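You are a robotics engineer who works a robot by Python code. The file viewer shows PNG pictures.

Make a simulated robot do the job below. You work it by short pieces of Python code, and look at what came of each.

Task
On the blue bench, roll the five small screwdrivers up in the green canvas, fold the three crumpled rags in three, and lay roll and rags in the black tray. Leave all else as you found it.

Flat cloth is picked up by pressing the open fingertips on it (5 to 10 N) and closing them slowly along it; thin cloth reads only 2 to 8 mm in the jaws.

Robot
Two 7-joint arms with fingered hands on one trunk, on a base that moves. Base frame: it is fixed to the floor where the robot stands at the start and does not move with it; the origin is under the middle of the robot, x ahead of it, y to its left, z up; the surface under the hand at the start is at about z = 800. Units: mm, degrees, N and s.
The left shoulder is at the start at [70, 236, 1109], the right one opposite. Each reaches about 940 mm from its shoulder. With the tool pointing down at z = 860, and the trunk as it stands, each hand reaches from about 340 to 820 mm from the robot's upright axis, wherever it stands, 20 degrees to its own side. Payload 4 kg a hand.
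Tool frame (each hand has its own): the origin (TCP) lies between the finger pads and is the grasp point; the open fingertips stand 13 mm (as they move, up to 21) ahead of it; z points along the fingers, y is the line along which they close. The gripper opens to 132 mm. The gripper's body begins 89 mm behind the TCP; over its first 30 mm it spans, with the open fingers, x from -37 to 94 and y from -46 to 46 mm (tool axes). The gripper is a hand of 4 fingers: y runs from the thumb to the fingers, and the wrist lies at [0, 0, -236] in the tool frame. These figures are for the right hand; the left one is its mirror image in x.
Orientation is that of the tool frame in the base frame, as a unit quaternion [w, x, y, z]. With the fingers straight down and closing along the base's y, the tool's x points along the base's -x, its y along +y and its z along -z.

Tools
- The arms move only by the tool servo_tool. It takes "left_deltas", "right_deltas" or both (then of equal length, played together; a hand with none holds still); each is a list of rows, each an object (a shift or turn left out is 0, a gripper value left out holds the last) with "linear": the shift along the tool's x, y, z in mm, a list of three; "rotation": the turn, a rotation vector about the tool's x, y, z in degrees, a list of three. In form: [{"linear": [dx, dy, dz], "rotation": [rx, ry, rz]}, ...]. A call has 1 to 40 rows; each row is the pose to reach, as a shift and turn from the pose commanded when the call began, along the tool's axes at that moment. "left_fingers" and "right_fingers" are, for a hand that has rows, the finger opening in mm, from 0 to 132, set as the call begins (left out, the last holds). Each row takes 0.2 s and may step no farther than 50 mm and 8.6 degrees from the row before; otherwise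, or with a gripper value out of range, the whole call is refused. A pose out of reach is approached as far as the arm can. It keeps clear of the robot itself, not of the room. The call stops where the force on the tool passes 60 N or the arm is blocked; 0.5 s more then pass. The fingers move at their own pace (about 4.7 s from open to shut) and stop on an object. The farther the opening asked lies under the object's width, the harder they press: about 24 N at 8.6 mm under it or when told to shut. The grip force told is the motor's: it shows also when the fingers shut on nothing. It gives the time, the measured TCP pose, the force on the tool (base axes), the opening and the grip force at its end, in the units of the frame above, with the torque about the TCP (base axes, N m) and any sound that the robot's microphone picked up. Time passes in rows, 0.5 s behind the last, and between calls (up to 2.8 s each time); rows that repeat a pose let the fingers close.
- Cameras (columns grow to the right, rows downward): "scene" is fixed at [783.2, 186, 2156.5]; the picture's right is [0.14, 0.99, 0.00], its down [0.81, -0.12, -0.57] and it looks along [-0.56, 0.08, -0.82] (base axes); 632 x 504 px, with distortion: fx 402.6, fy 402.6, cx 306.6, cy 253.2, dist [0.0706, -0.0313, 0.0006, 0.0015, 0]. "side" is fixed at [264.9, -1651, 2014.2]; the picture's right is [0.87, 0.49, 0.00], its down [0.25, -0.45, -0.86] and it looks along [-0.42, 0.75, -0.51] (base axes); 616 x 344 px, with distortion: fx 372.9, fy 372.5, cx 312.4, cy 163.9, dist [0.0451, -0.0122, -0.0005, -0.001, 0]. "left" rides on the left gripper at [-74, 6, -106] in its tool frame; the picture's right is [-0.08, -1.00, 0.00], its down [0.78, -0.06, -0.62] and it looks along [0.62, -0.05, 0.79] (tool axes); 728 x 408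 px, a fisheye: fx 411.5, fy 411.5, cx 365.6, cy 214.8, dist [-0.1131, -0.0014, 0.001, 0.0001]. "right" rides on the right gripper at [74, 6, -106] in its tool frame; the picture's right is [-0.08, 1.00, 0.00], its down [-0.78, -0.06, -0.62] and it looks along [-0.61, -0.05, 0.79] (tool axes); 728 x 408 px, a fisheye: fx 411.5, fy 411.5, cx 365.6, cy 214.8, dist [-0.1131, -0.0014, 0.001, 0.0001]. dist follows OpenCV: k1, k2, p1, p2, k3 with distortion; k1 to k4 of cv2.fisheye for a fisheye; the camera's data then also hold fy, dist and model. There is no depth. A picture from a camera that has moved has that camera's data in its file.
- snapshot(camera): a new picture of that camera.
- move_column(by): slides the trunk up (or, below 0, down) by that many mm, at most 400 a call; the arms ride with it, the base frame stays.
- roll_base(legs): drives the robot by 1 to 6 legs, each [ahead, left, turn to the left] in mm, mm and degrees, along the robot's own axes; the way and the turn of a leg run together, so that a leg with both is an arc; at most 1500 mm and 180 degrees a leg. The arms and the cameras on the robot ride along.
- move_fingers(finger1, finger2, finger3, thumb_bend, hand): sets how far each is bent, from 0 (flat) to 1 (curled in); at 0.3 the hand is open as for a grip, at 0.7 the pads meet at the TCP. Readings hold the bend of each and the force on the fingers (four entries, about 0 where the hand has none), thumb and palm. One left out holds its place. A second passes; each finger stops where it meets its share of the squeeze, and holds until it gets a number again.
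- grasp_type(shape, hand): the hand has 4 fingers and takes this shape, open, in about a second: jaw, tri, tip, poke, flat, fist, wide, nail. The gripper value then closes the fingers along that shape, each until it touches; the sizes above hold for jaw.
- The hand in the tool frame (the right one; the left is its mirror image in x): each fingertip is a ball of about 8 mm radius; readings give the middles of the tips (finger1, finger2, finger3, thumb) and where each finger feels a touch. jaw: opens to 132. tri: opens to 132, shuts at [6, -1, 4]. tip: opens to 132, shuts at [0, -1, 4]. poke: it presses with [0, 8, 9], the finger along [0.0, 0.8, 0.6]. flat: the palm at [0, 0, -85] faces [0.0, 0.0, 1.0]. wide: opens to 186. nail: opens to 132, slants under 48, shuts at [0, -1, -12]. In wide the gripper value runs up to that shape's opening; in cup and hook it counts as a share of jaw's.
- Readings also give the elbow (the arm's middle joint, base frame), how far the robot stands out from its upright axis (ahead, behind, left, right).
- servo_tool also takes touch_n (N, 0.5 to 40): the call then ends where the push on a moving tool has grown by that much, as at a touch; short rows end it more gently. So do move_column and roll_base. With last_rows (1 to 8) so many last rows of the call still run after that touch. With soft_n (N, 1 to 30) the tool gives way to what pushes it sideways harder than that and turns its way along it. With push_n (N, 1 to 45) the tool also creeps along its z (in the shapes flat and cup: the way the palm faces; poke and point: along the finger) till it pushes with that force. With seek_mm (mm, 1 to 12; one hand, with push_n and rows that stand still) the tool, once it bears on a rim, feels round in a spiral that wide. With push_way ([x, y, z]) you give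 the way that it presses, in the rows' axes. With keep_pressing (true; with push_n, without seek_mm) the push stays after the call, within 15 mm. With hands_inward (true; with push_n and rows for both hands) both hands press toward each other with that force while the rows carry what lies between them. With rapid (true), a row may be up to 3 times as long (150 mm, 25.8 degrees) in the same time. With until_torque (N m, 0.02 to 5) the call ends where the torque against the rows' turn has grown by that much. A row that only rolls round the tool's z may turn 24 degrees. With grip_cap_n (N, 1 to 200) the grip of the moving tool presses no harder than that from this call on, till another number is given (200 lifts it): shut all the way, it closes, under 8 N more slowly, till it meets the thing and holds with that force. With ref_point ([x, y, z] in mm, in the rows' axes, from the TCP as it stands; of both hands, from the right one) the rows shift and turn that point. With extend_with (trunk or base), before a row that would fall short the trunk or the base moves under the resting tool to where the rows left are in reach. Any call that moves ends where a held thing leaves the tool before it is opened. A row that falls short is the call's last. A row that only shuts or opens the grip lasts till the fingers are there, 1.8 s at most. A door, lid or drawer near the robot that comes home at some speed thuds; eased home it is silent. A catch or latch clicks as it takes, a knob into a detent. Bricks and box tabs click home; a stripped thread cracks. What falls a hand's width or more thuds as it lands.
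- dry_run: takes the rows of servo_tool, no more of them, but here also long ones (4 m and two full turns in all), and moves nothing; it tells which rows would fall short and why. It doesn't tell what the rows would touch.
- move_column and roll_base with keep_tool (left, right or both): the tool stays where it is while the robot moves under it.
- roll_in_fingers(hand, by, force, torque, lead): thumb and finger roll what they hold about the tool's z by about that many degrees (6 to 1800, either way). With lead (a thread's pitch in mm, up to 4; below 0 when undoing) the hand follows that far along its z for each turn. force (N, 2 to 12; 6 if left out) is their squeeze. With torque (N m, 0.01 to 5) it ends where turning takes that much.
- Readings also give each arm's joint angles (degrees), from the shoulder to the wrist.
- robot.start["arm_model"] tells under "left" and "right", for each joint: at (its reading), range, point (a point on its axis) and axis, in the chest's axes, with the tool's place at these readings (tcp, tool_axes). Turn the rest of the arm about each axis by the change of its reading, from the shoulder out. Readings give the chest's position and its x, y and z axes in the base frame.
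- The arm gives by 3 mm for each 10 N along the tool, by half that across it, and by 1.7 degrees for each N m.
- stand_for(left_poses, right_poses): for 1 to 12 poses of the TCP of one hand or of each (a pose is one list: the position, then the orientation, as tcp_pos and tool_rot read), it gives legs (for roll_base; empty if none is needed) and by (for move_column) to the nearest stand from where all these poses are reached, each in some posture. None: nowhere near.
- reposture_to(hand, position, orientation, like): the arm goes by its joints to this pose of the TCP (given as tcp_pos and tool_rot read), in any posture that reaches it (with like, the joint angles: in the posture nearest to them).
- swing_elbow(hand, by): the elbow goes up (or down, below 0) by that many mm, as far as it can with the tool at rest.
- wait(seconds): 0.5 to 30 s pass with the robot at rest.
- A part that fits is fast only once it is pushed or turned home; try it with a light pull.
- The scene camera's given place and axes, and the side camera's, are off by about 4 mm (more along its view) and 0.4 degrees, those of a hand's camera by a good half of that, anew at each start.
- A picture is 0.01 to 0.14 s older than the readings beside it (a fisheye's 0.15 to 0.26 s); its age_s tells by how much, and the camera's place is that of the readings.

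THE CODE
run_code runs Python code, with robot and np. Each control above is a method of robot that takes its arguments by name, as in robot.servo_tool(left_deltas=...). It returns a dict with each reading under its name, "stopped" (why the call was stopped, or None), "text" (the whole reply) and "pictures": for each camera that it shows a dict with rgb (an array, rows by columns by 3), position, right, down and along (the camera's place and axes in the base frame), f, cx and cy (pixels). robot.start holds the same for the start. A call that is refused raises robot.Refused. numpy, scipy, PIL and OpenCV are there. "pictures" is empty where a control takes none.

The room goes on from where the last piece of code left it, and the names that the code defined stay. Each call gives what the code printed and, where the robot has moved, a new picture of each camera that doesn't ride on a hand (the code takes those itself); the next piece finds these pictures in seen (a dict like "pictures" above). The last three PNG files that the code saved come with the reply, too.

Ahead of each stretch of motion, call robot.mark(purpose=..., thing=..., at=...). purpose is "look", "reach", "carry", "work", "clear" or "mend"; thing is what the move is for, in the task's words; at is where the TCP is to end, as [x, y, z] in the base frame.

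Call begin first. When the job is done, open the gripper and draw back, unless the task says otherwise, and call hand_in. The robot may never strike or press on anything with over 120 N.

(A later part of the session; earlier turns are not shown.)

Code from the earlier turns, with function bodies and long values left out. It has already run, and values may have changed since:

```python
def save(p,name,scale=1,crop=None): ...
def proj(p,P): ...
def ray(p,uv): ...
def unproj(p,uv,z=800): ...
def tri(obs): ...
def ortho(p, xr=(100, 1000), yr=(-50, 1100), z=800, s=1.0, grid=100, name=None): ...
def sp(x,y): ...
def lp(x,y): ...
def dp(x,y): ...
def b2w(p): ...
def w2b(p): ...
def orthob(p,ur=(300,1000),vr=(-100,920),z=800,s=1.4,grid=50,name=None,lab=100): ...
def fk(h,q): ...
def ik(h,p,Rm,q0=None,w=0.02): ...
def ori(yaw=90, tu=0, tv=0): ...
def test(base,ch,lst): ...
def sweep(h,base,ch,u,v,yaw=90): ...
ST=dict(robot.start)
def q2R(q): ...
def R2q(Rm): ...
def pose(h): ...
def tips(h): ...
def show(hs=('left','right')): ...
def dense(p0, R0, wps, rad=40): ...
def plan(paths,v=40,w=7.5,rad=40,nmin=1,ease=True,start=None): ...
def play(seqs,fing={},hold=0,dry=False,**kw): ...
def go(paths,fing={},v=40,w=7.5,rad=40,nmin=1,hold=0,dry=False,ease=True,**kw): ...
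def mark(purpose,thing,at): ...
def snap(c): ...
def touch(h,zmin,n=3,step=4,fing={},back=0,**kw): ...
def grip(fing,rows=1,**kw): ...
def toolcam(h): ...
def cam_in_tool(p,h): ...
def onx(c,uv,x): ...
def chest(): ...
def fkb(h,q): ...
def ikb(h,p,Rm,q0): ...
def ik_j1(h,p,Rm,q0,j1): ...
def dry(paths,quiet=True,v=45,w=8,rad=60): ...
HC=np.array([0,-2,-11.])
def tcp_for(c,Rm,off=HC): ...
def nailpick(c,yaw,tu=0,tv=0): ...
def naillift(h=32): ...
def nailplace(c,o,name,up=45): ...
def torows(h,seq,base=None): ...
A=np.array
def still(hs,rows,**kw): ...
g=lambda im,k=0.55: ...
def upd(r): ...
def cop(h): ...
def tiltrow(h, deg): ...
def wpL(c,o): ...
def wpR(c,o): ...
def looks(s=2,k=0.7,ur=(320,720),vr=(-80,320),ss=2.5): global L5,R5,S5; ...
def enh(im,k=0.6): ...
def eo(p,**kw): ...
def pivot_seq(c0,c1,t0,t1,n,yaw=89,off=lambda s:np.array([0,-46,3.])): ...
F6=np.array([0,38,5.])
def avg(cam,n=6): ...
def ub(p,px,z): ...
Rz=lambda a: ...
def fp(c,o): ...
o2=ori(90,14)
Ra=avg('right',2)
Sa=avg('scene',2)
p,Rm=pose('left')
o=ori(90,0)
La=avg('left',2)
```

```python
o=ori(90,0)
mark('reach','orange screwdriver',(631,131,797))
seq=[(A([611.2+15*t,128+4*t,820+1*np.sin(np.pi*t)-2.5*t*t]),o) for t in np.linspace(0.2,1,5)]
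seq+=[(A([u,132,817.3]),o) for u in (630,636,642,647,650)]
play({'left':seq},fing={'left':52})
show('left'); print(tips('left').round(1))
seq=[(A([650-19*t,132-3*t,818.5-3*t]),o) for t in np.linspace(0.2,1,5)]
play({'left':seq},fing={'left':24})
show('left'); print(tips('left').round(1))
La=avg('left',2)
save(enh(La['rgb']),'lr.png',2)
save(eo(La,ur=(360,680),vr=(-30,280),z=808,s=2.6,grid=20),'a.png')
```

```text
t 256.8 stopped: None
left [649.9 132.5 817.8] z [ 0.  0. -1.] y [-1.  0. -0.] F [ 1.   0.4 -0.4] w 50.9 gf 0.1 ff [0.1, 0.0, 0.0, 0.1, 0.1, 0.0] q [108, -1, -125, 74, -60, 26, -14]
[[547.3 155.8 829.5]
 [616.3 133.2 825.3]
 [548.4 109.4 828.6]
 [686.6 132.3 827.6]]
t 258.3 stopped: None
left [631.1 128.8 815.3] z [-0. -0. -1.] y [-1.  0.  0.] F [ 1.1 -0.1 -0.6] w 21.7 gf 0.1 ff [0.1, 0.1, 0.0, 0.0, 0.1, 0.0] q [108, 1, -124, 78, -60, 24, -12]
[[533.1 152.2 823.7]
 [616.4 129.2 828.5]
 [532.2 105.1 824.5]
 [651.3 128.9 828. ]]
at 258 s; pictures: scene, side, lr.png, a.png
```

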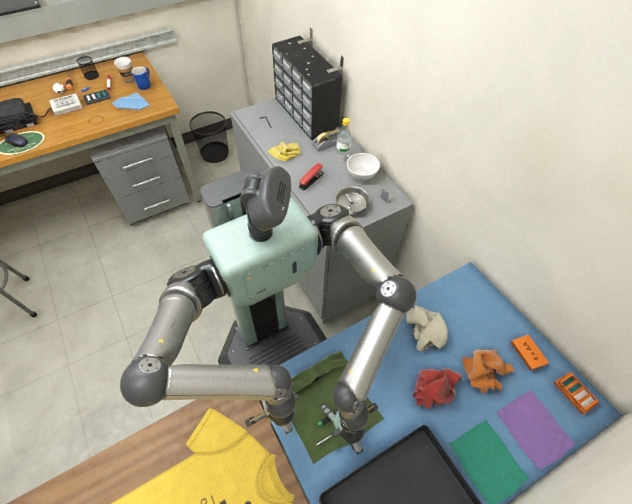

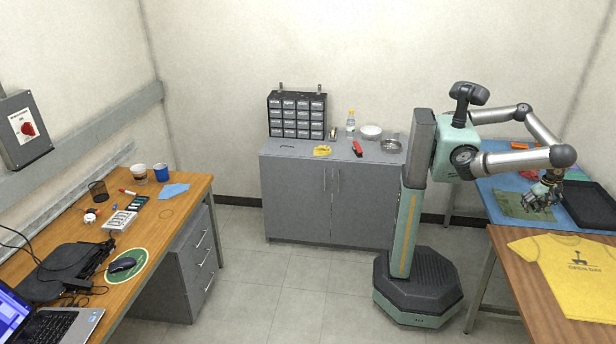

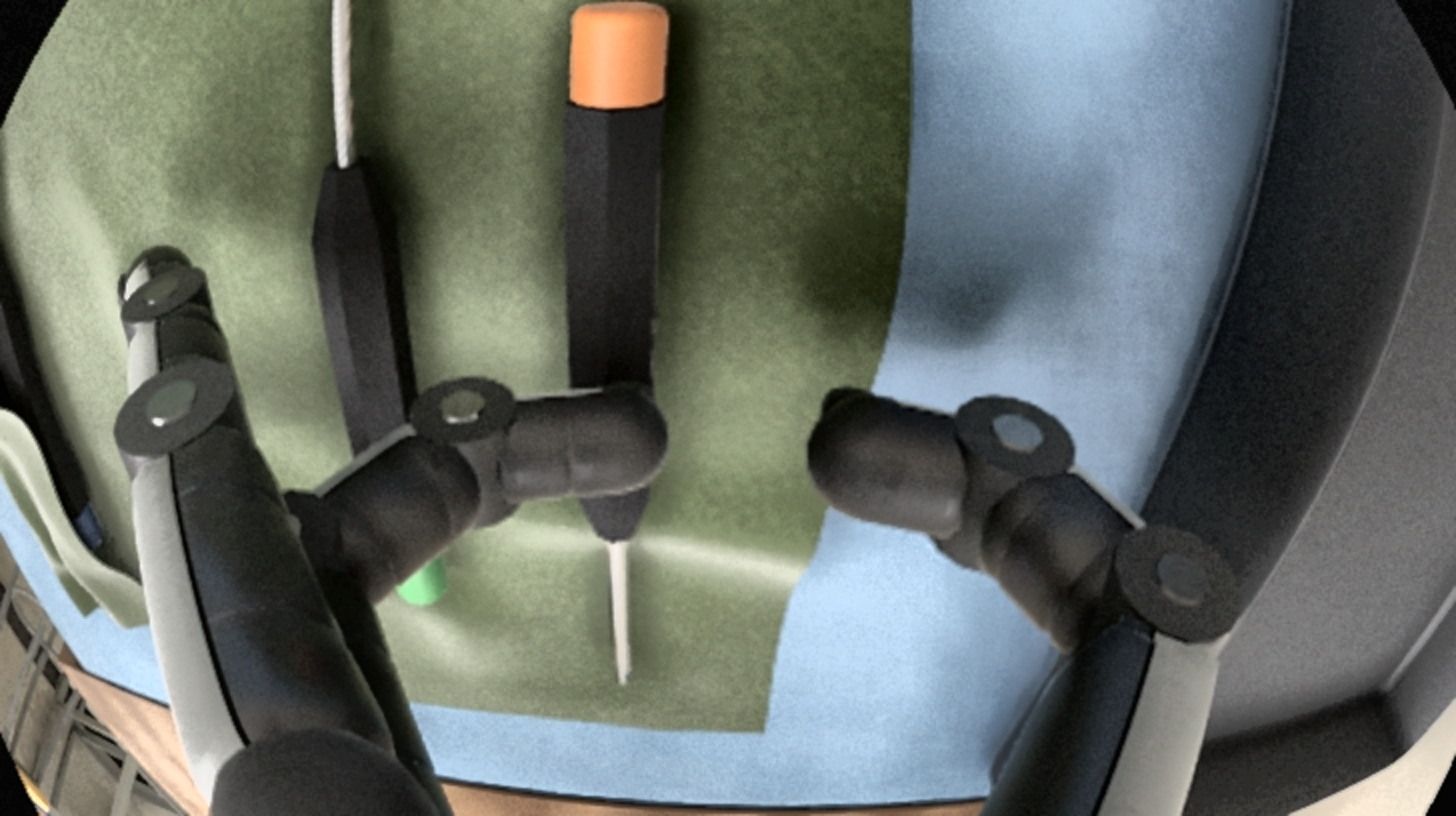

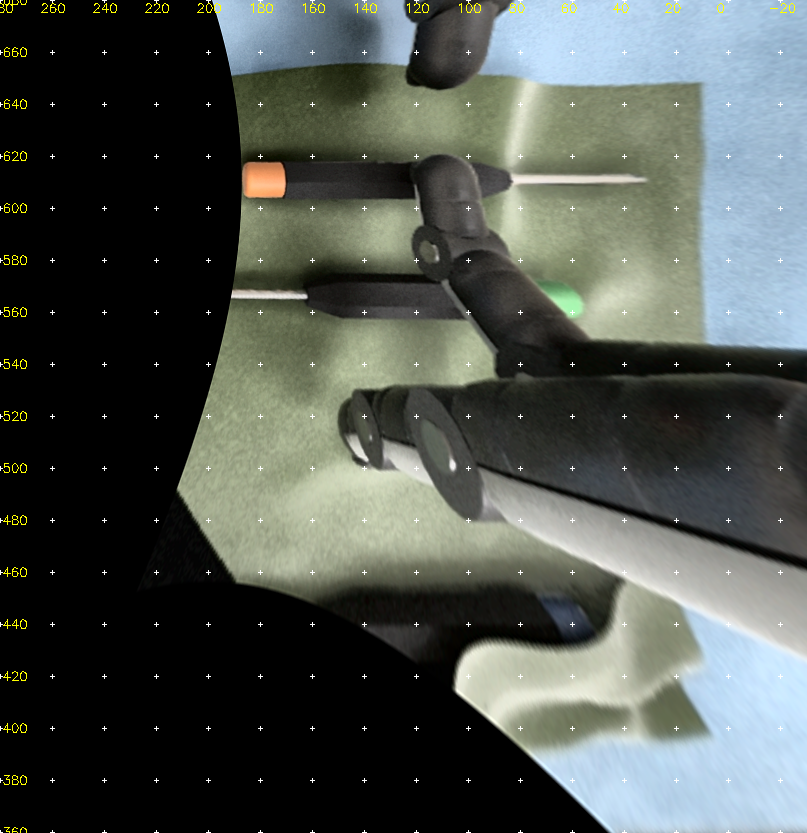

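```python
p,Rm=pose('left')
def toolpt(pic,px,xplane):
    o=Rm.T@(w2b(pic['position'])-p); d=Rm.T@w2b(ray(pic,px)); t=(xplane-o[0])/d[0]; return (o+t*d).round(1)
print(ST['left_fingertips'])
for x in (-8,-10,-12):
    print(x,'finger pin',toolpt(La,(462/2,406/2),x),'disc rear',toolpt(La,(412/2,412/2),x),'disc low',toolpt(La,(462/2,377/2),x),'2nd pin',toolpt(La,(290/2,528/2),x),'thumb pin',toolpt(La,(1017/2,431/2),x-2),'low',toolpt(La,(1005/2,396/2),x-2))
save(enh(snap('right')['rgb']),'a.png',2)
```

```text
[[-23.2, 98.0, -8.4], [-0.3, 14.7, -13.2], [23.9, 98.8, -9.1], [-0.1, -20.2, -12.7]]
-8 finger pin [ -8.   37.3 -21. ] disc rear [ -8.   44.2 -22.9] disc low [ -8.   39.2 -14.3] 2nd pin [ -8.   53.9 -46.8] thumb pin [-10.  -38.4 -21.7] low [-10.  -38.9 -13.3]
-10 finger pin [-10.   36.4 -23.6] disc rear [-10.   43.1 -25.5] disc low [-10.   38.2 -17.1] 2nd pin [-10.   52.4 -48.6] thumb pin [-12.  -37.  -24.3] low [-12.  -37.5 -16.3]
-12 finger pin [-12.   35.4 -26.2] disc rear [-12.   41.9 -28. ] disc low [-12.   37.2 -19.9] 2nd pin [-12.   51.  -50.4] thumb pin [-14.  -35.6 -27. ] low [-14.  -36.  -19.2]
at 258 s; pictures: a.png
```

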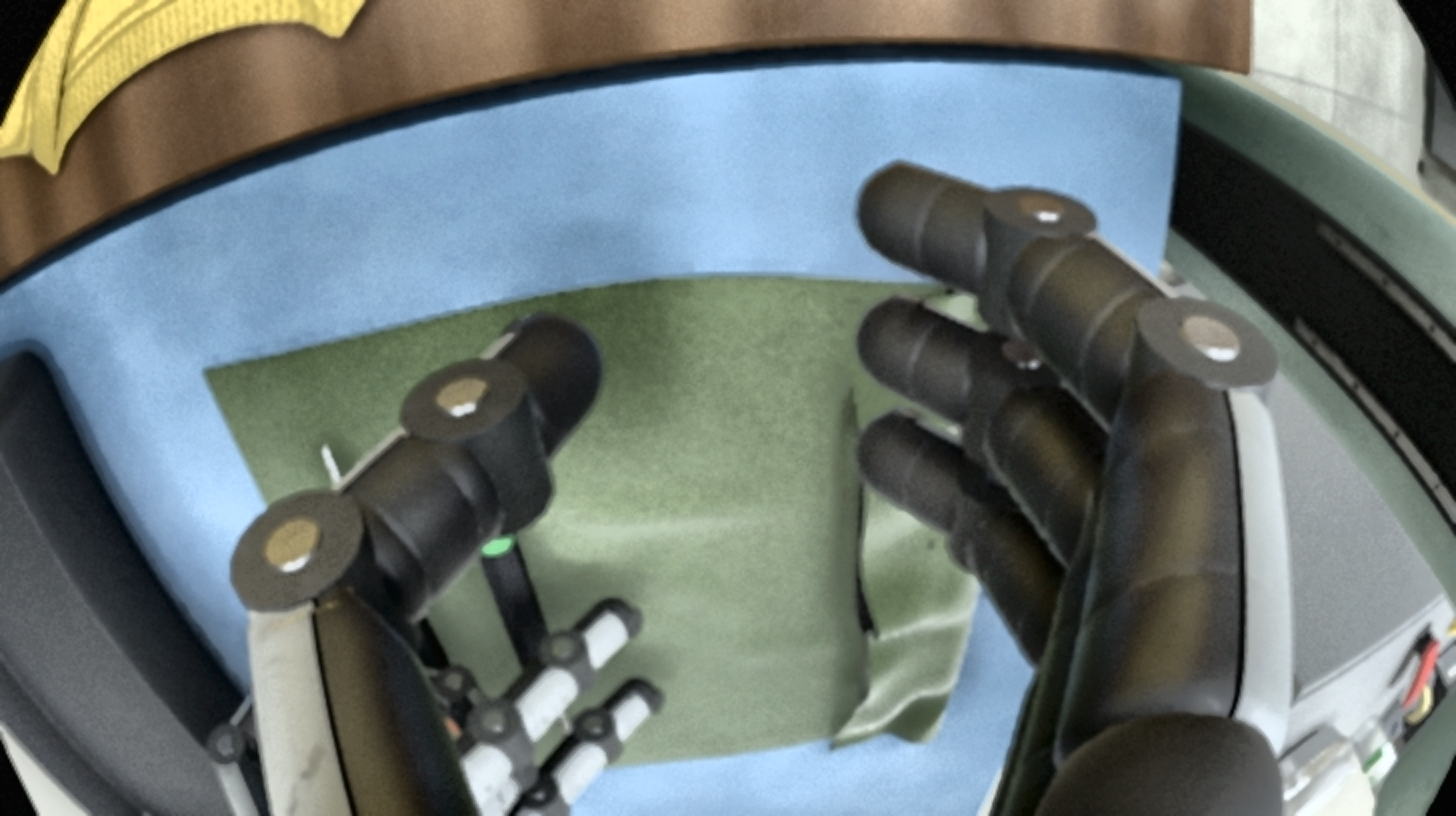

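```python
o=ori(90,0)
mark('reach','orange screwdriver',(623,129,798))
play({'left':[(A(c),o) for c in [(626,129,815),(619,129,814),(615.5,129,811),(615.5,129,806),(616,129,802.5),(620,129,801.5),(623,129,801)]]},fing={'left':28})
show('left'); print(tips('left').round(1))
touch('left',790,n=2.5,step=2); show('left'); print(tips('left').round(1))
La=avg('left',2)
save(enh(La['rgb']),'lr.png',2)
```

```text
t 260.0 stopped: None
left [622.4 129.  800.9] z [-0. -0. -1.] y [-1.  0.  0.] F [0.8 0.  0.2] w 27.7 gf 0.1 ff [0.0, 0.3, 0.0, 0.1, 0.0, 0.0] q [107, 1, -124, 80, -59, 22, -10]
[[520.5 152.  812.2]
 [600.2 128.9 811.9]
 [523.5 105.3 810.3]
 [645.9 128.8 813.8]]
STOP: stopped in row 3 (left hand): the force on the tool changed by as much as was asked; the commanded pose now lies on the row's line, as far along as the tool got
t 261.2 stopped: stopped in row 3 (left hand): the force on the tool changed by as much as was asked; the commanded pose now lies on the row's line, as far along as the tool got
left [623.1 128.9 798.2] z [-0. -0. -1.] y [-1.  0.  0.] F [ 0.2 -0.1  0.1] w 27.7 gf 0.0 ff [0.1, 0.1, 0.0, 0.0, 0.0, 0.1] q [107, 1, -125, 80, -58, 22, -10]
[[521.2 151.9 809.5]
 [601.2 128.5 808.7]
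 [523.9 106.8 808.1]
 [646.6 128.7 811.1]]
at 261 s; pictures: scene, side, lr.png
```

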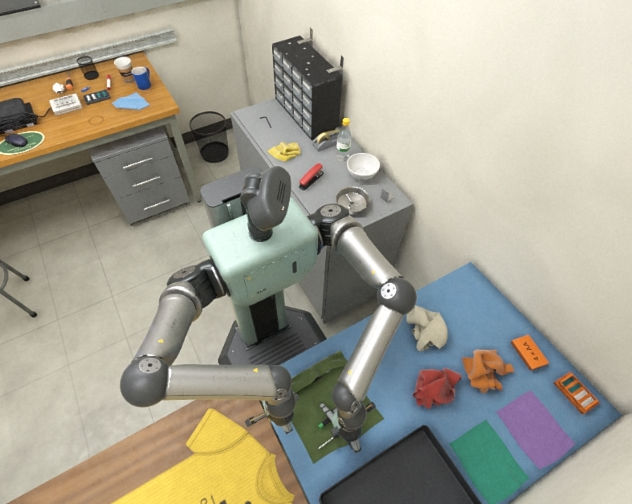

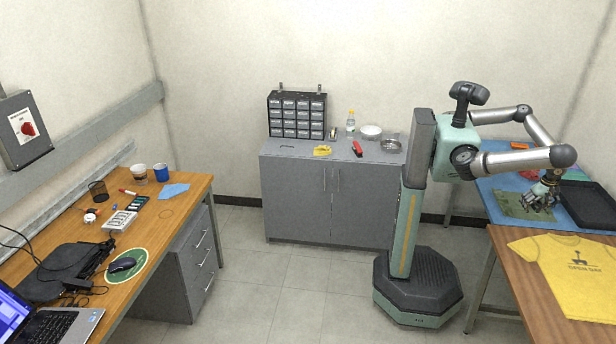

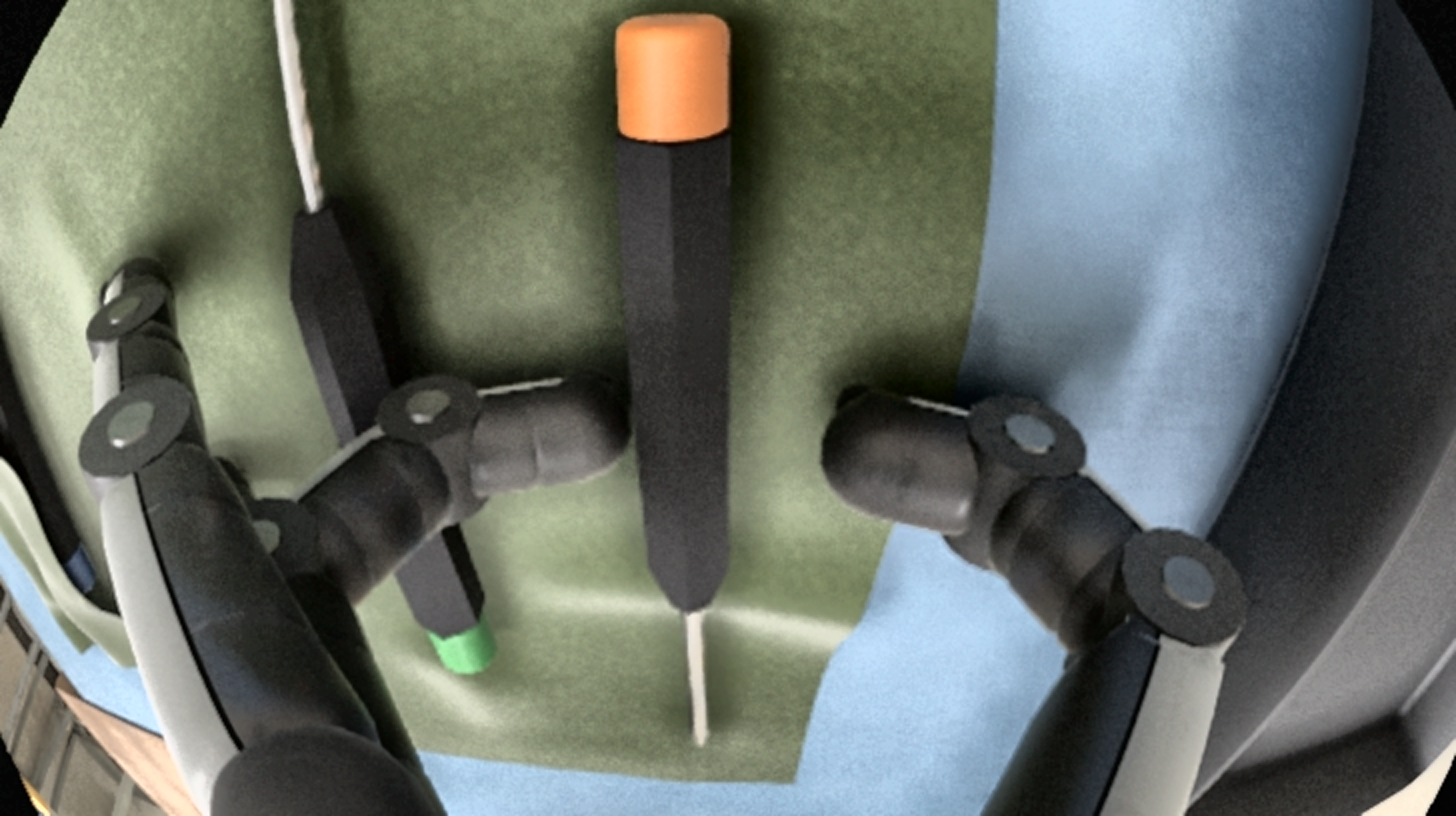

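```python
grip({'left':0},rows=5,grip_cap_n=5,push_n=2); show('left'); print(tips('left').round(1),ST['left_touch'])
mark('carry','orange screwdriver',(420,129,815))
naillift(22)
La=avg('left',2); Ra=avg('right',2)
save(np.vstack([enh(La['rgb']),enh(Ra['rgb'])]),'lr.png',2)
```

```text
t 263.2 stopped: None
left [621.9 128.6 800.4] z [-0.01 -0.   -1.  ] y [-1.    0.    0.01] F [-2.9  0.2  4.1] w 9.1 gf 5.0 ff [0.1, 4.6, 0.1, 0.0, 4.3, 0.0] q [107, 1, -124, 79, -59, 23, -10]
[[526.1 151.4 807.6]
 [611.5 128.3 812.3]
 [527.1 105.3 807. ]
 [639.2 128.6 812.3]] [None, [0.2, 5.6, -9.6], None, [0.1, -11.0, -9.1]]
t 264.2 stopped: None
left [622.9 128.4 821.5] z [-0. -0. -1.] y [-1.  0.  0.] F [-0.4 -0.1 -0.2] w 9.1 gf 5.6 ff [0.0, 4.6, 0.0, 0.1, 4.3, 0.0] q [109, 2, -123, 81, -60, 23, -10]
[[-23.4, 91.6, -3.0], [0.4, 10.5, -11.8], [22.8, 92.1, -2.6], [0.0, -17.2, -12.1]] [None, [-0.6, 5.2, -10.2], None, [0.5, -9.7, -8.6]]
at 264 s; pictures: scene, side, lr.png
```

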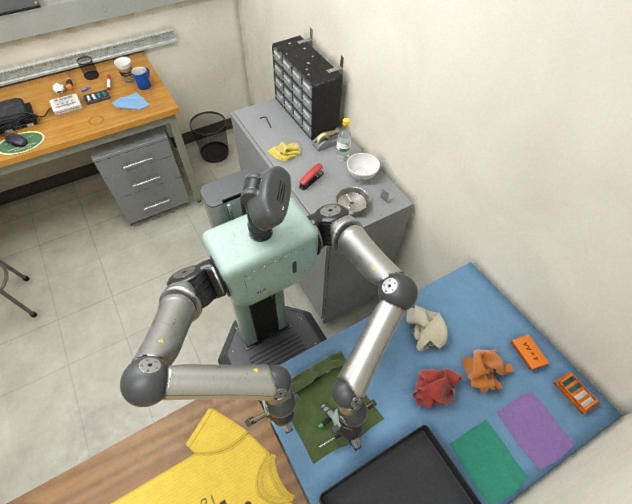

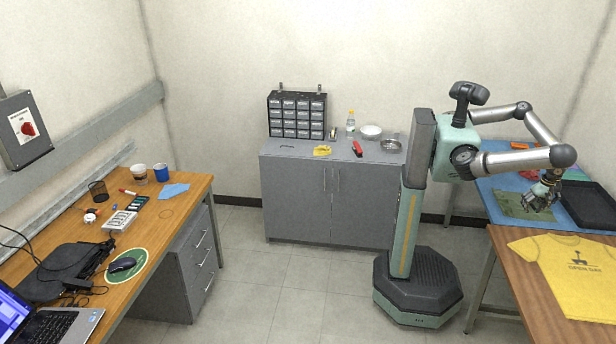

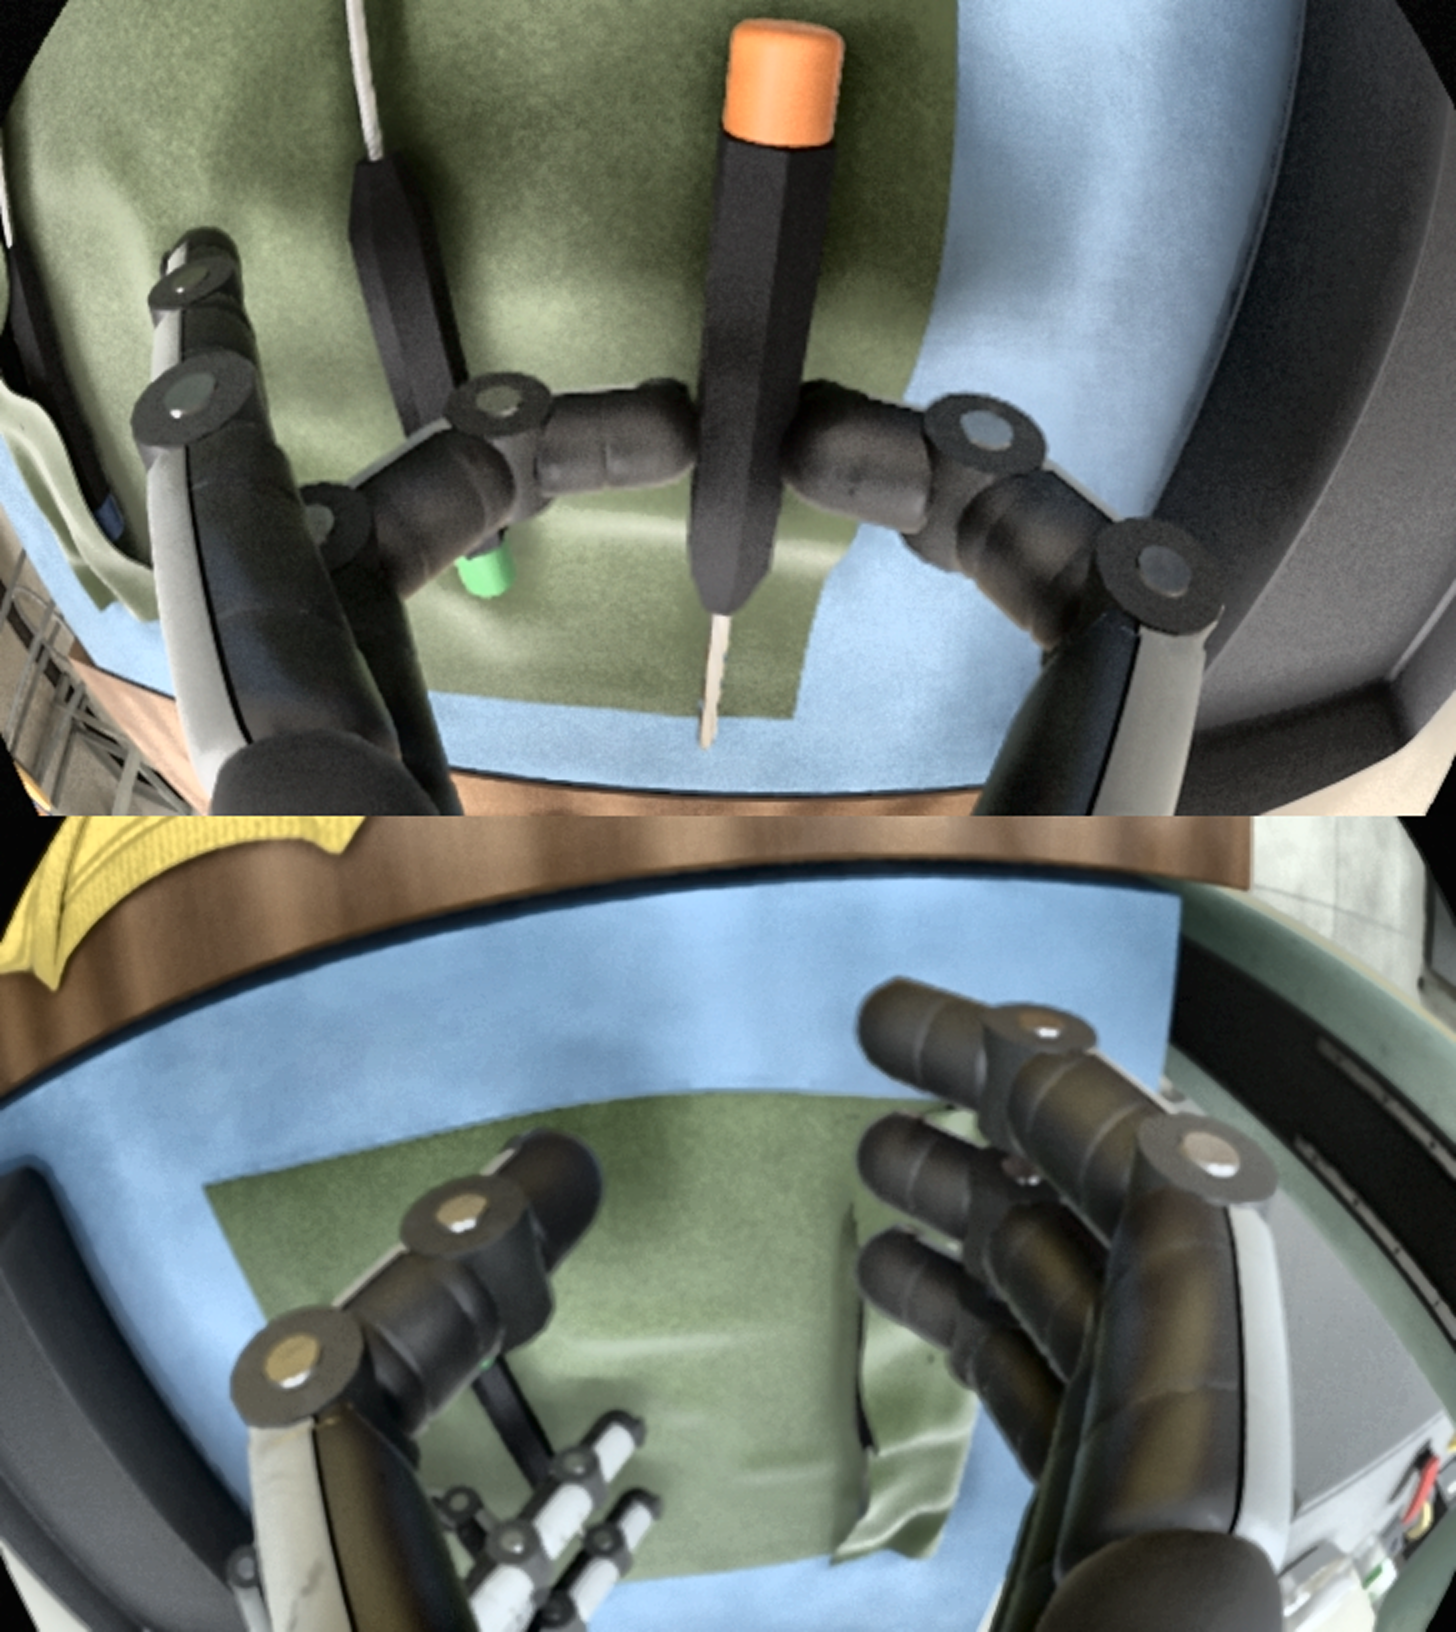

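```python
o=ori(90,0); HC2=A([0,-2.3,-8.])
go({'left':[(tcp_for((600,129,852),o,HC2),o),(tcp_for((470,129,852),o,HC2),o),(tcp_for((424,129,846),o,HC2),o)]},v=22,rad=25)
show('left'); print(ST['left_touch'])
La=avg('left',3); Ra=avg('right',3); Sa=avg('scene',3)
save(np.vstack([enh(La['rgb']),enh(Ra['rgb'])]),'lr.png',2)
save(np.hstack([eo(La,ur=(360,500),vr=(-30,280),z=814,s=2.6,grid=20),eo(Sa,ur=(360,500),vr=(-30,280),z=814,s=2.6,grid=20)]),'a.png')
```

```text
t 266.8 stopped: None
left [421.8 129.2 837. ] z [ 0.  0. -1.] y [-1.  0. -0.] F [ 0.2 -0.1 -0.1] w 9.1 gf 5.2 ff [0.1, 4.6, 0.0, 0.0, 4.3, 0.0] q [112, 8, -111, 122, -64, 9, 22]
[None, [-0.1, 4.6, -10.0], None, [-0.3, -9.5, -9.2]]
at 267 s; pictures: scene, side, lr.png, a.png
```

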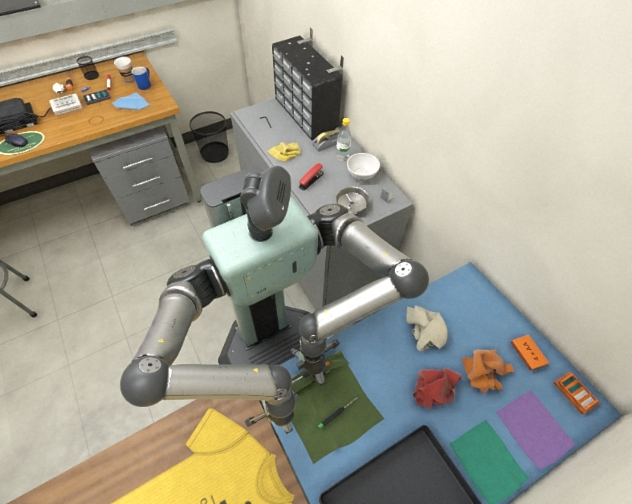

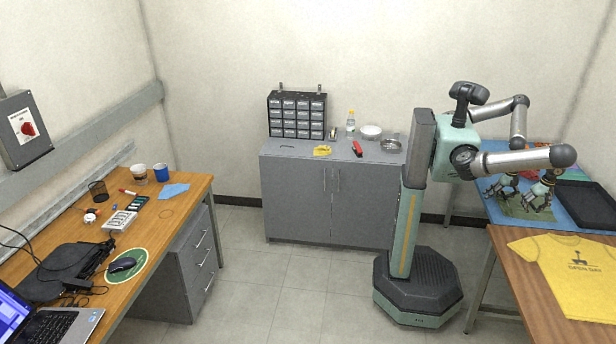

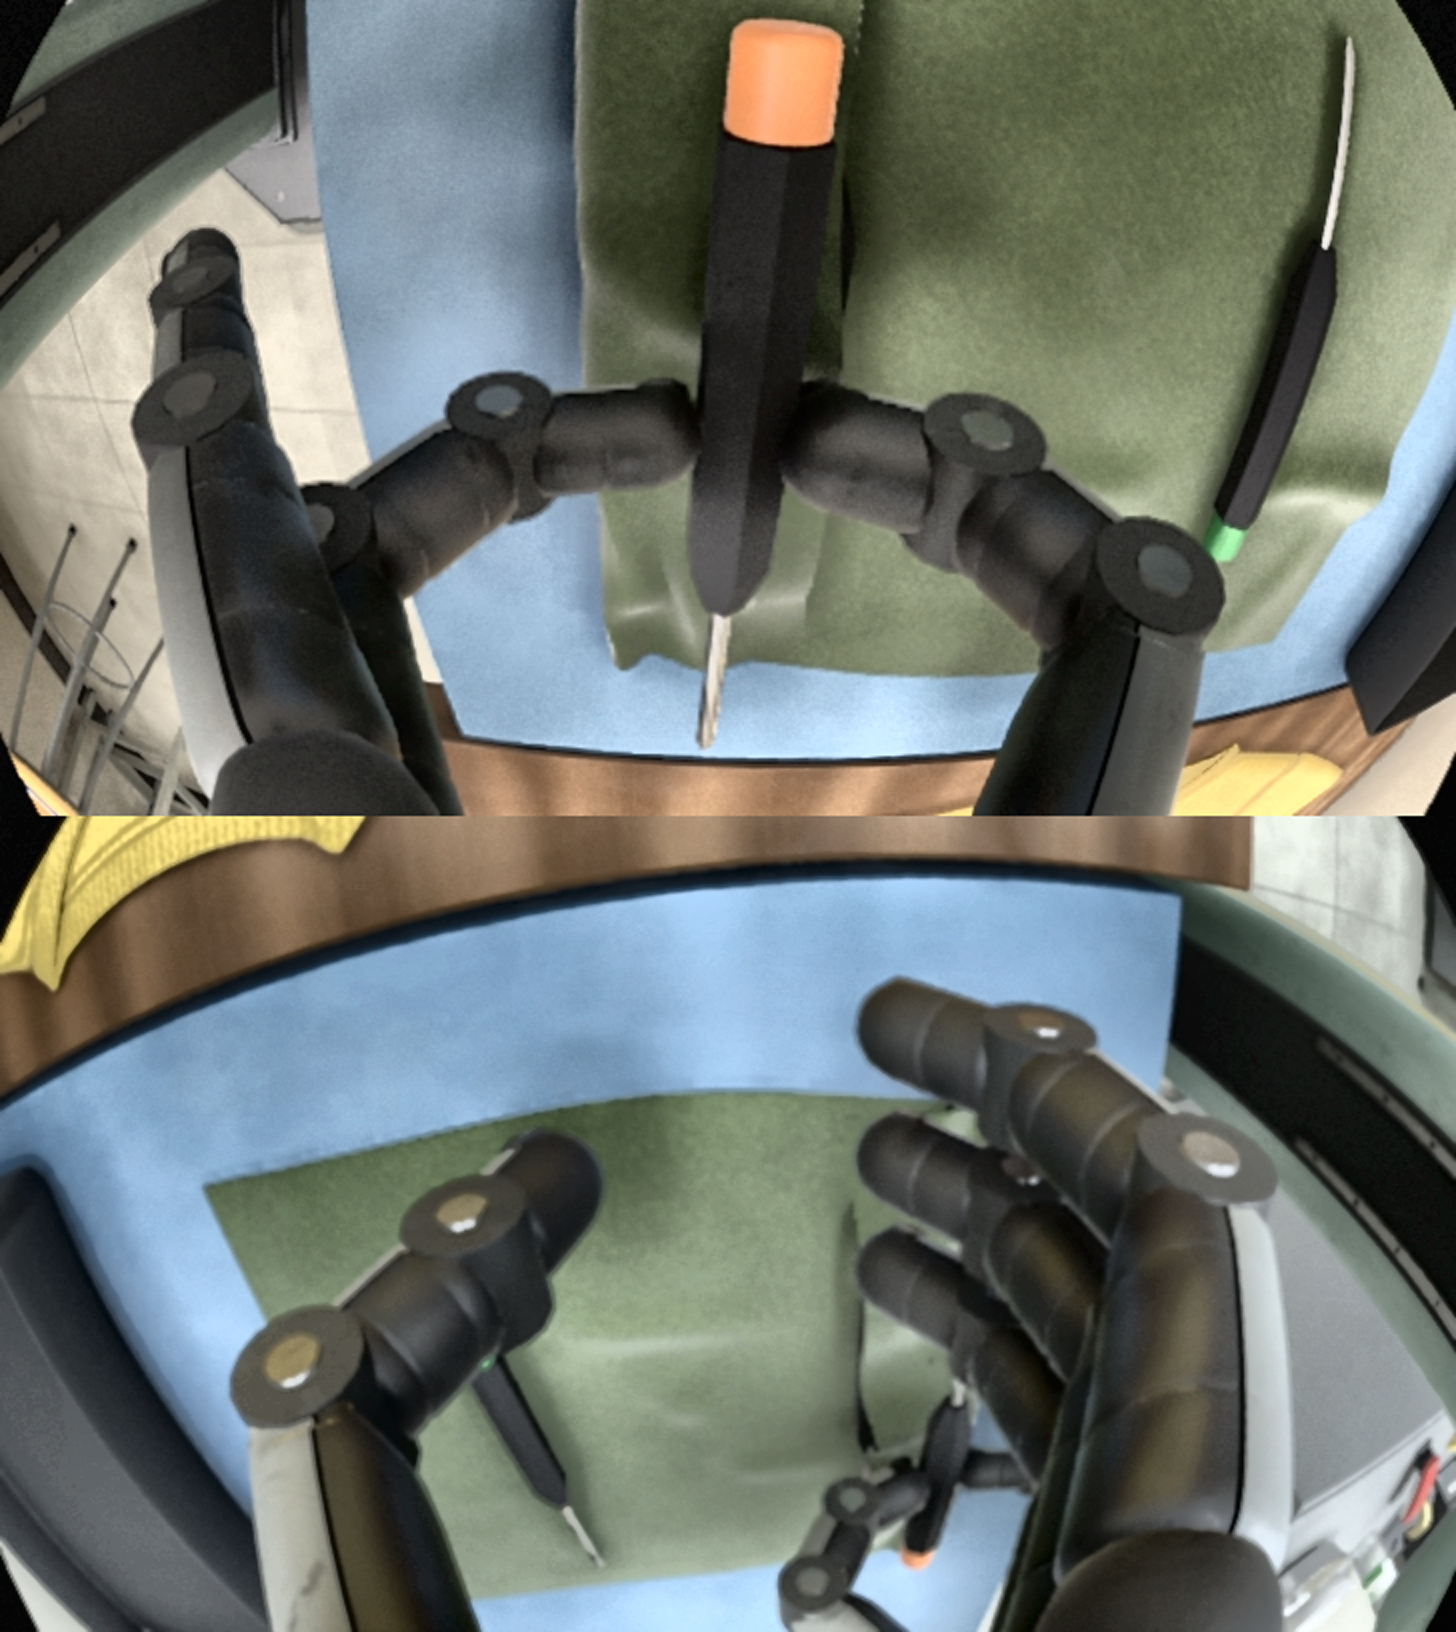

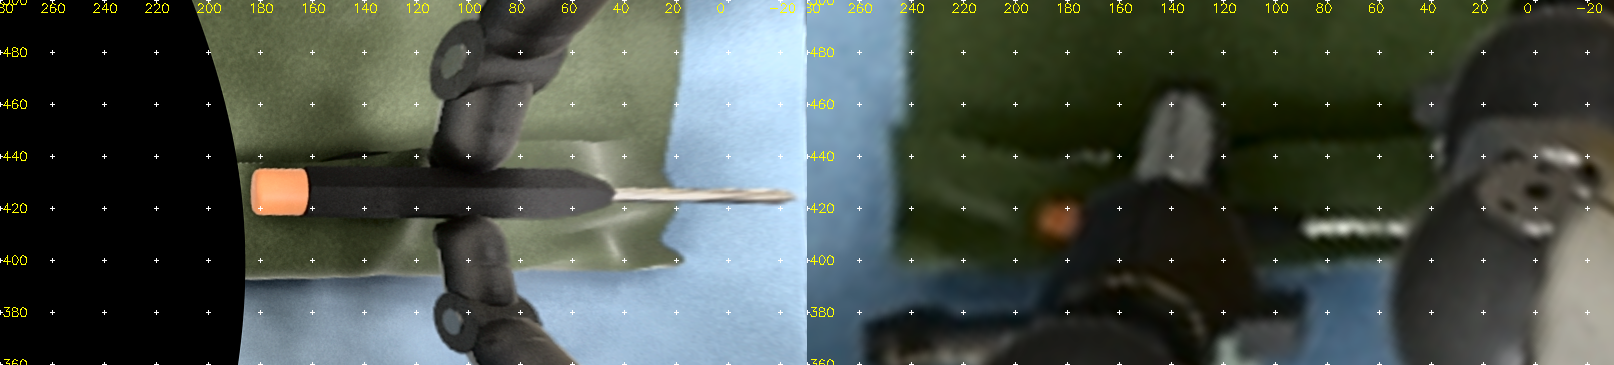

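```python
o=ori(90,-2)
seq=[(tcp_for(c,o,HC2),o) for c in [(416,130,843),(410,131,838),(410,131,833),(413,131,829),(416,131,826.5),(418,131,825)]]
mark('carry','orange screwdriver',tcp_for((418,131,822),o,HC2))
play({'left':seq})
p,Rm=pose('left'); touch('left',p[2]-7,n=1.8,step=1.5)
show('left'); print(tips('left').round(1),ST['left_touch']); print(cop('left'))
La=avg('left',2); Ra=avg('right',2)
save(np.vstack([enh(La['rgb']),enh(Ra['rgb'])]),'lr.png',2)
```

```text
STOP: stopped in row 5 (left hand): the force on the tool changed by as much as was asked; the commanded pose now lies on the row's line, as far along as the tool got
t 270.0 stopped: stopped in row 5 (left hand): the force on the tool changed by as much as was asked; the commanded pose now lies on the row's line, as far along as the tool got
left [414.8 130.2 813.3] z [-0.04 -0.   -1.  ] y [-1.   -0.01  0.04] F [-0.   0.2  0.4] w 9.1 gf 5.2 ff [0.1, 5.1, 0.0, 0.1, 4.7, 0.0] q [109, 8, -114, 121, -62, 8, 21]
[[323.2 153.  820. ]
 [404.8 129.8 825.5]
 [323.  106.8 819.6]
 [432.4 130.4 824.7]] [None, [-0.3, 6.6, -10.1], None, [0.1, -9.7, -8.0]]
(array([-0. ,  0.2,  0.4]), array([-0.034,  0.024,  0.   ]), array([-59., -84.]))
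at 270 s; pictures: scene, side, lr.png
```

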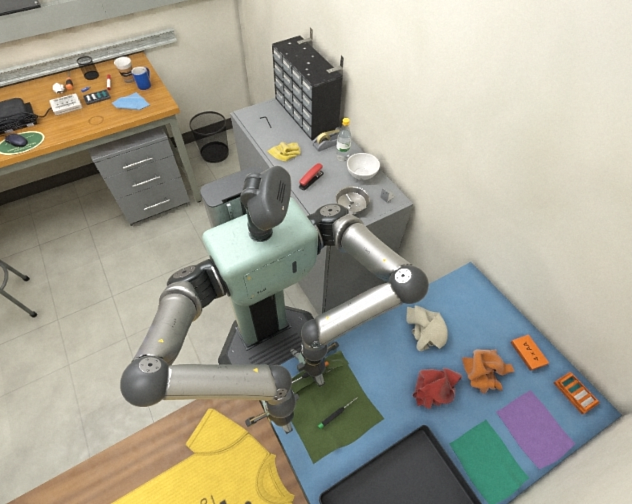

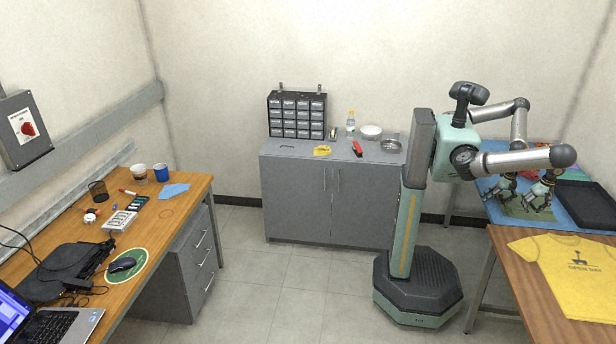

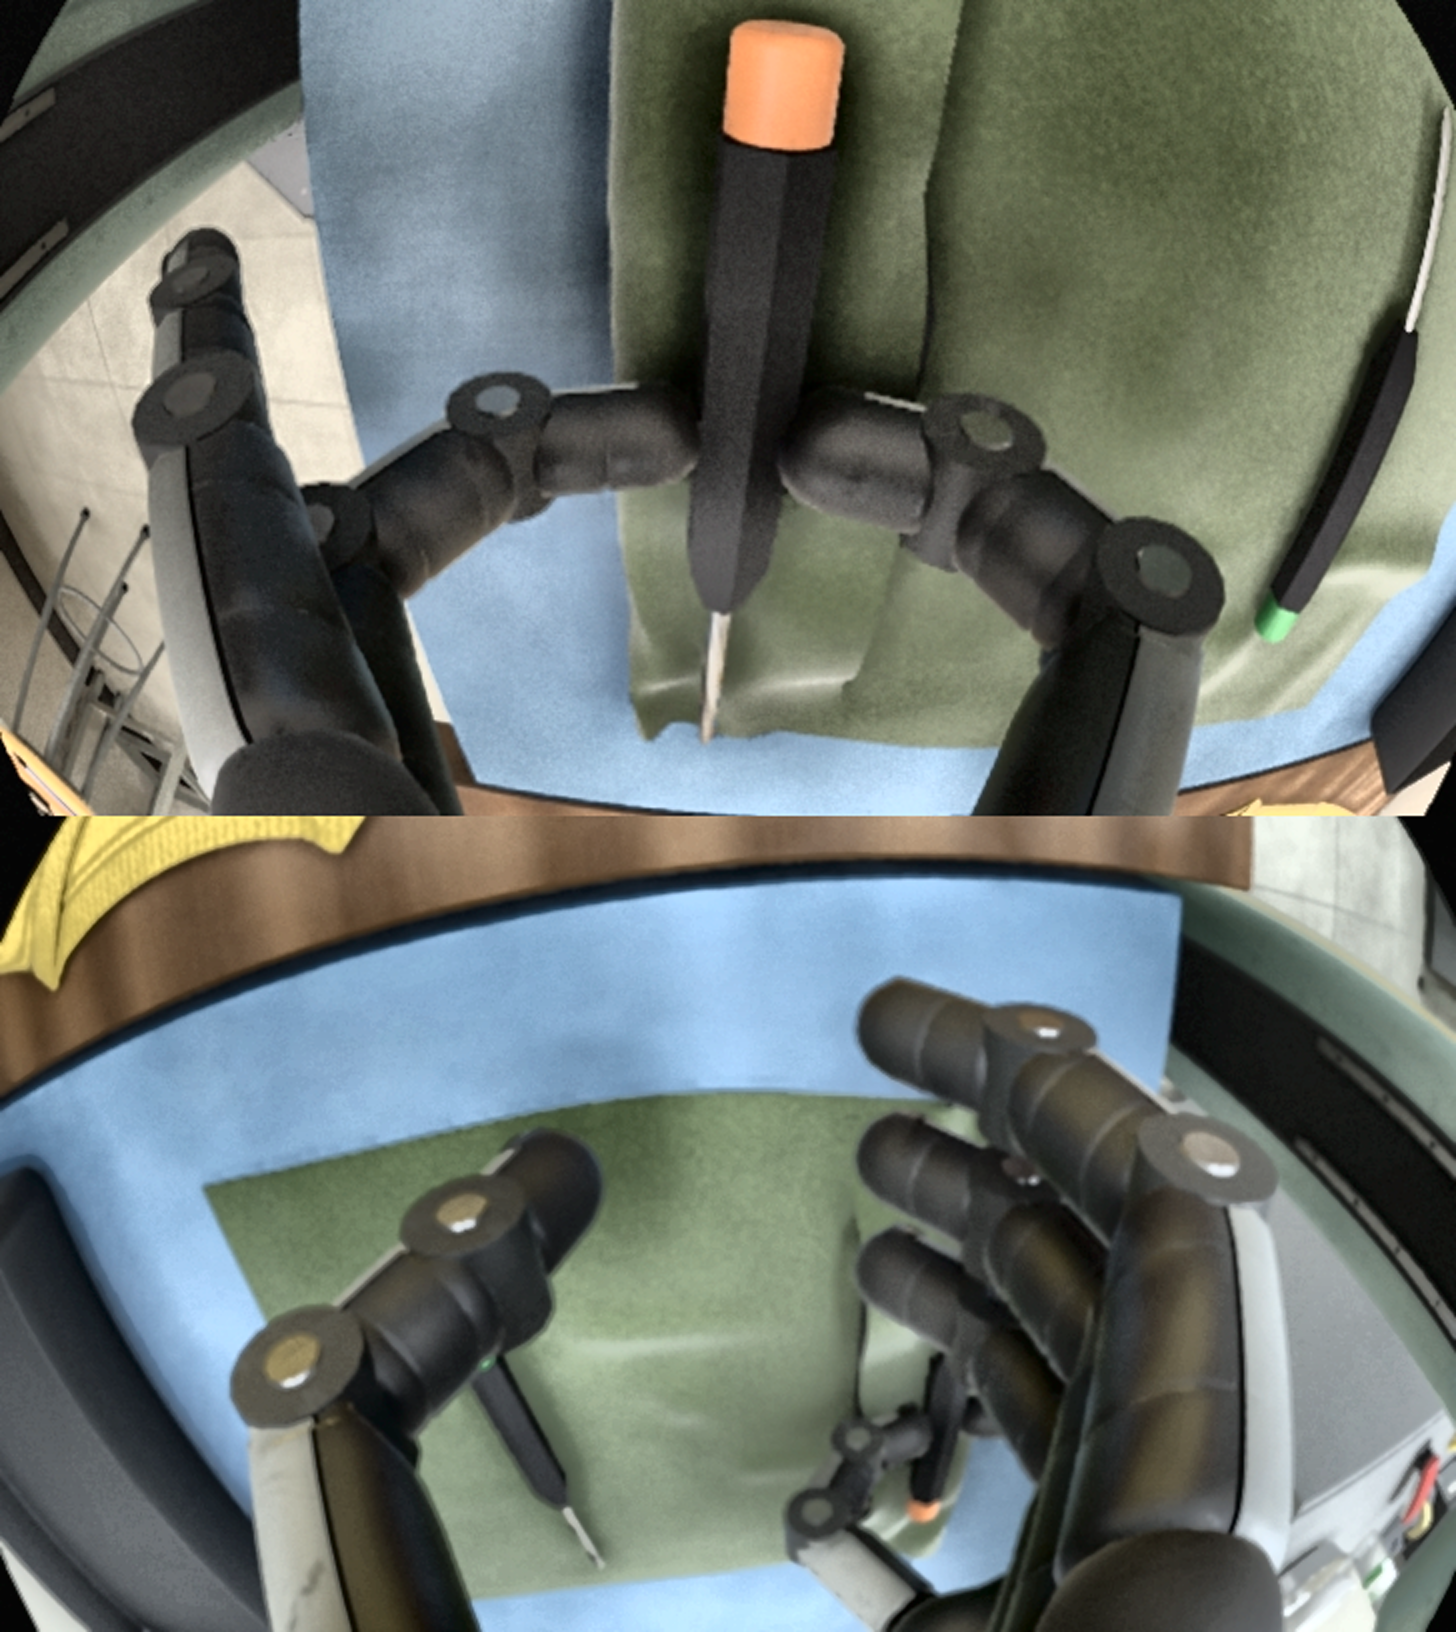

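```python
p,Rm=pose('left'); mark('clear','orange screwdriver',p+[0,0,28])
play({'left':[(p+[0,0,.6],Rm),(p+[0,0,1],Rm),(p+[0,0,1.5],Rm),(p+[0,0,4],Rm)]},fing={'left':24})
show('left'); print(tips('left').round(1))
La=avg('left',2); Ra=avg('right',2)
save(np.vstack([enh(La['rgb']),enh(Ra['rgb'])]),'lr.png',2)
save(eo(La,ur=(360,500),vr=(-30,280),z=821,s=4,grid=20),'a.png')
```

```text
t 271.9 stopped: None
left [415.  131.  817.1] z [-0.04 -0.   -1.  ] y [-1.   -0.01  0.04] F [ 0.1  0.2 -0.2] w 24.7 gf 0.0 ff [0.0, 0.0, 0.1, 0.0, 0.0, 0.0] q [110, 8, -113, 121, -62, 8, 22]
[[315.3 153.3 831.5]
 [395.8 130.7 829. ]
 [312.1 107.8 833.7]
 [436.6 131.9 827.6]]
at 272 s; pictures: scene, side, lr.png, a.png
```

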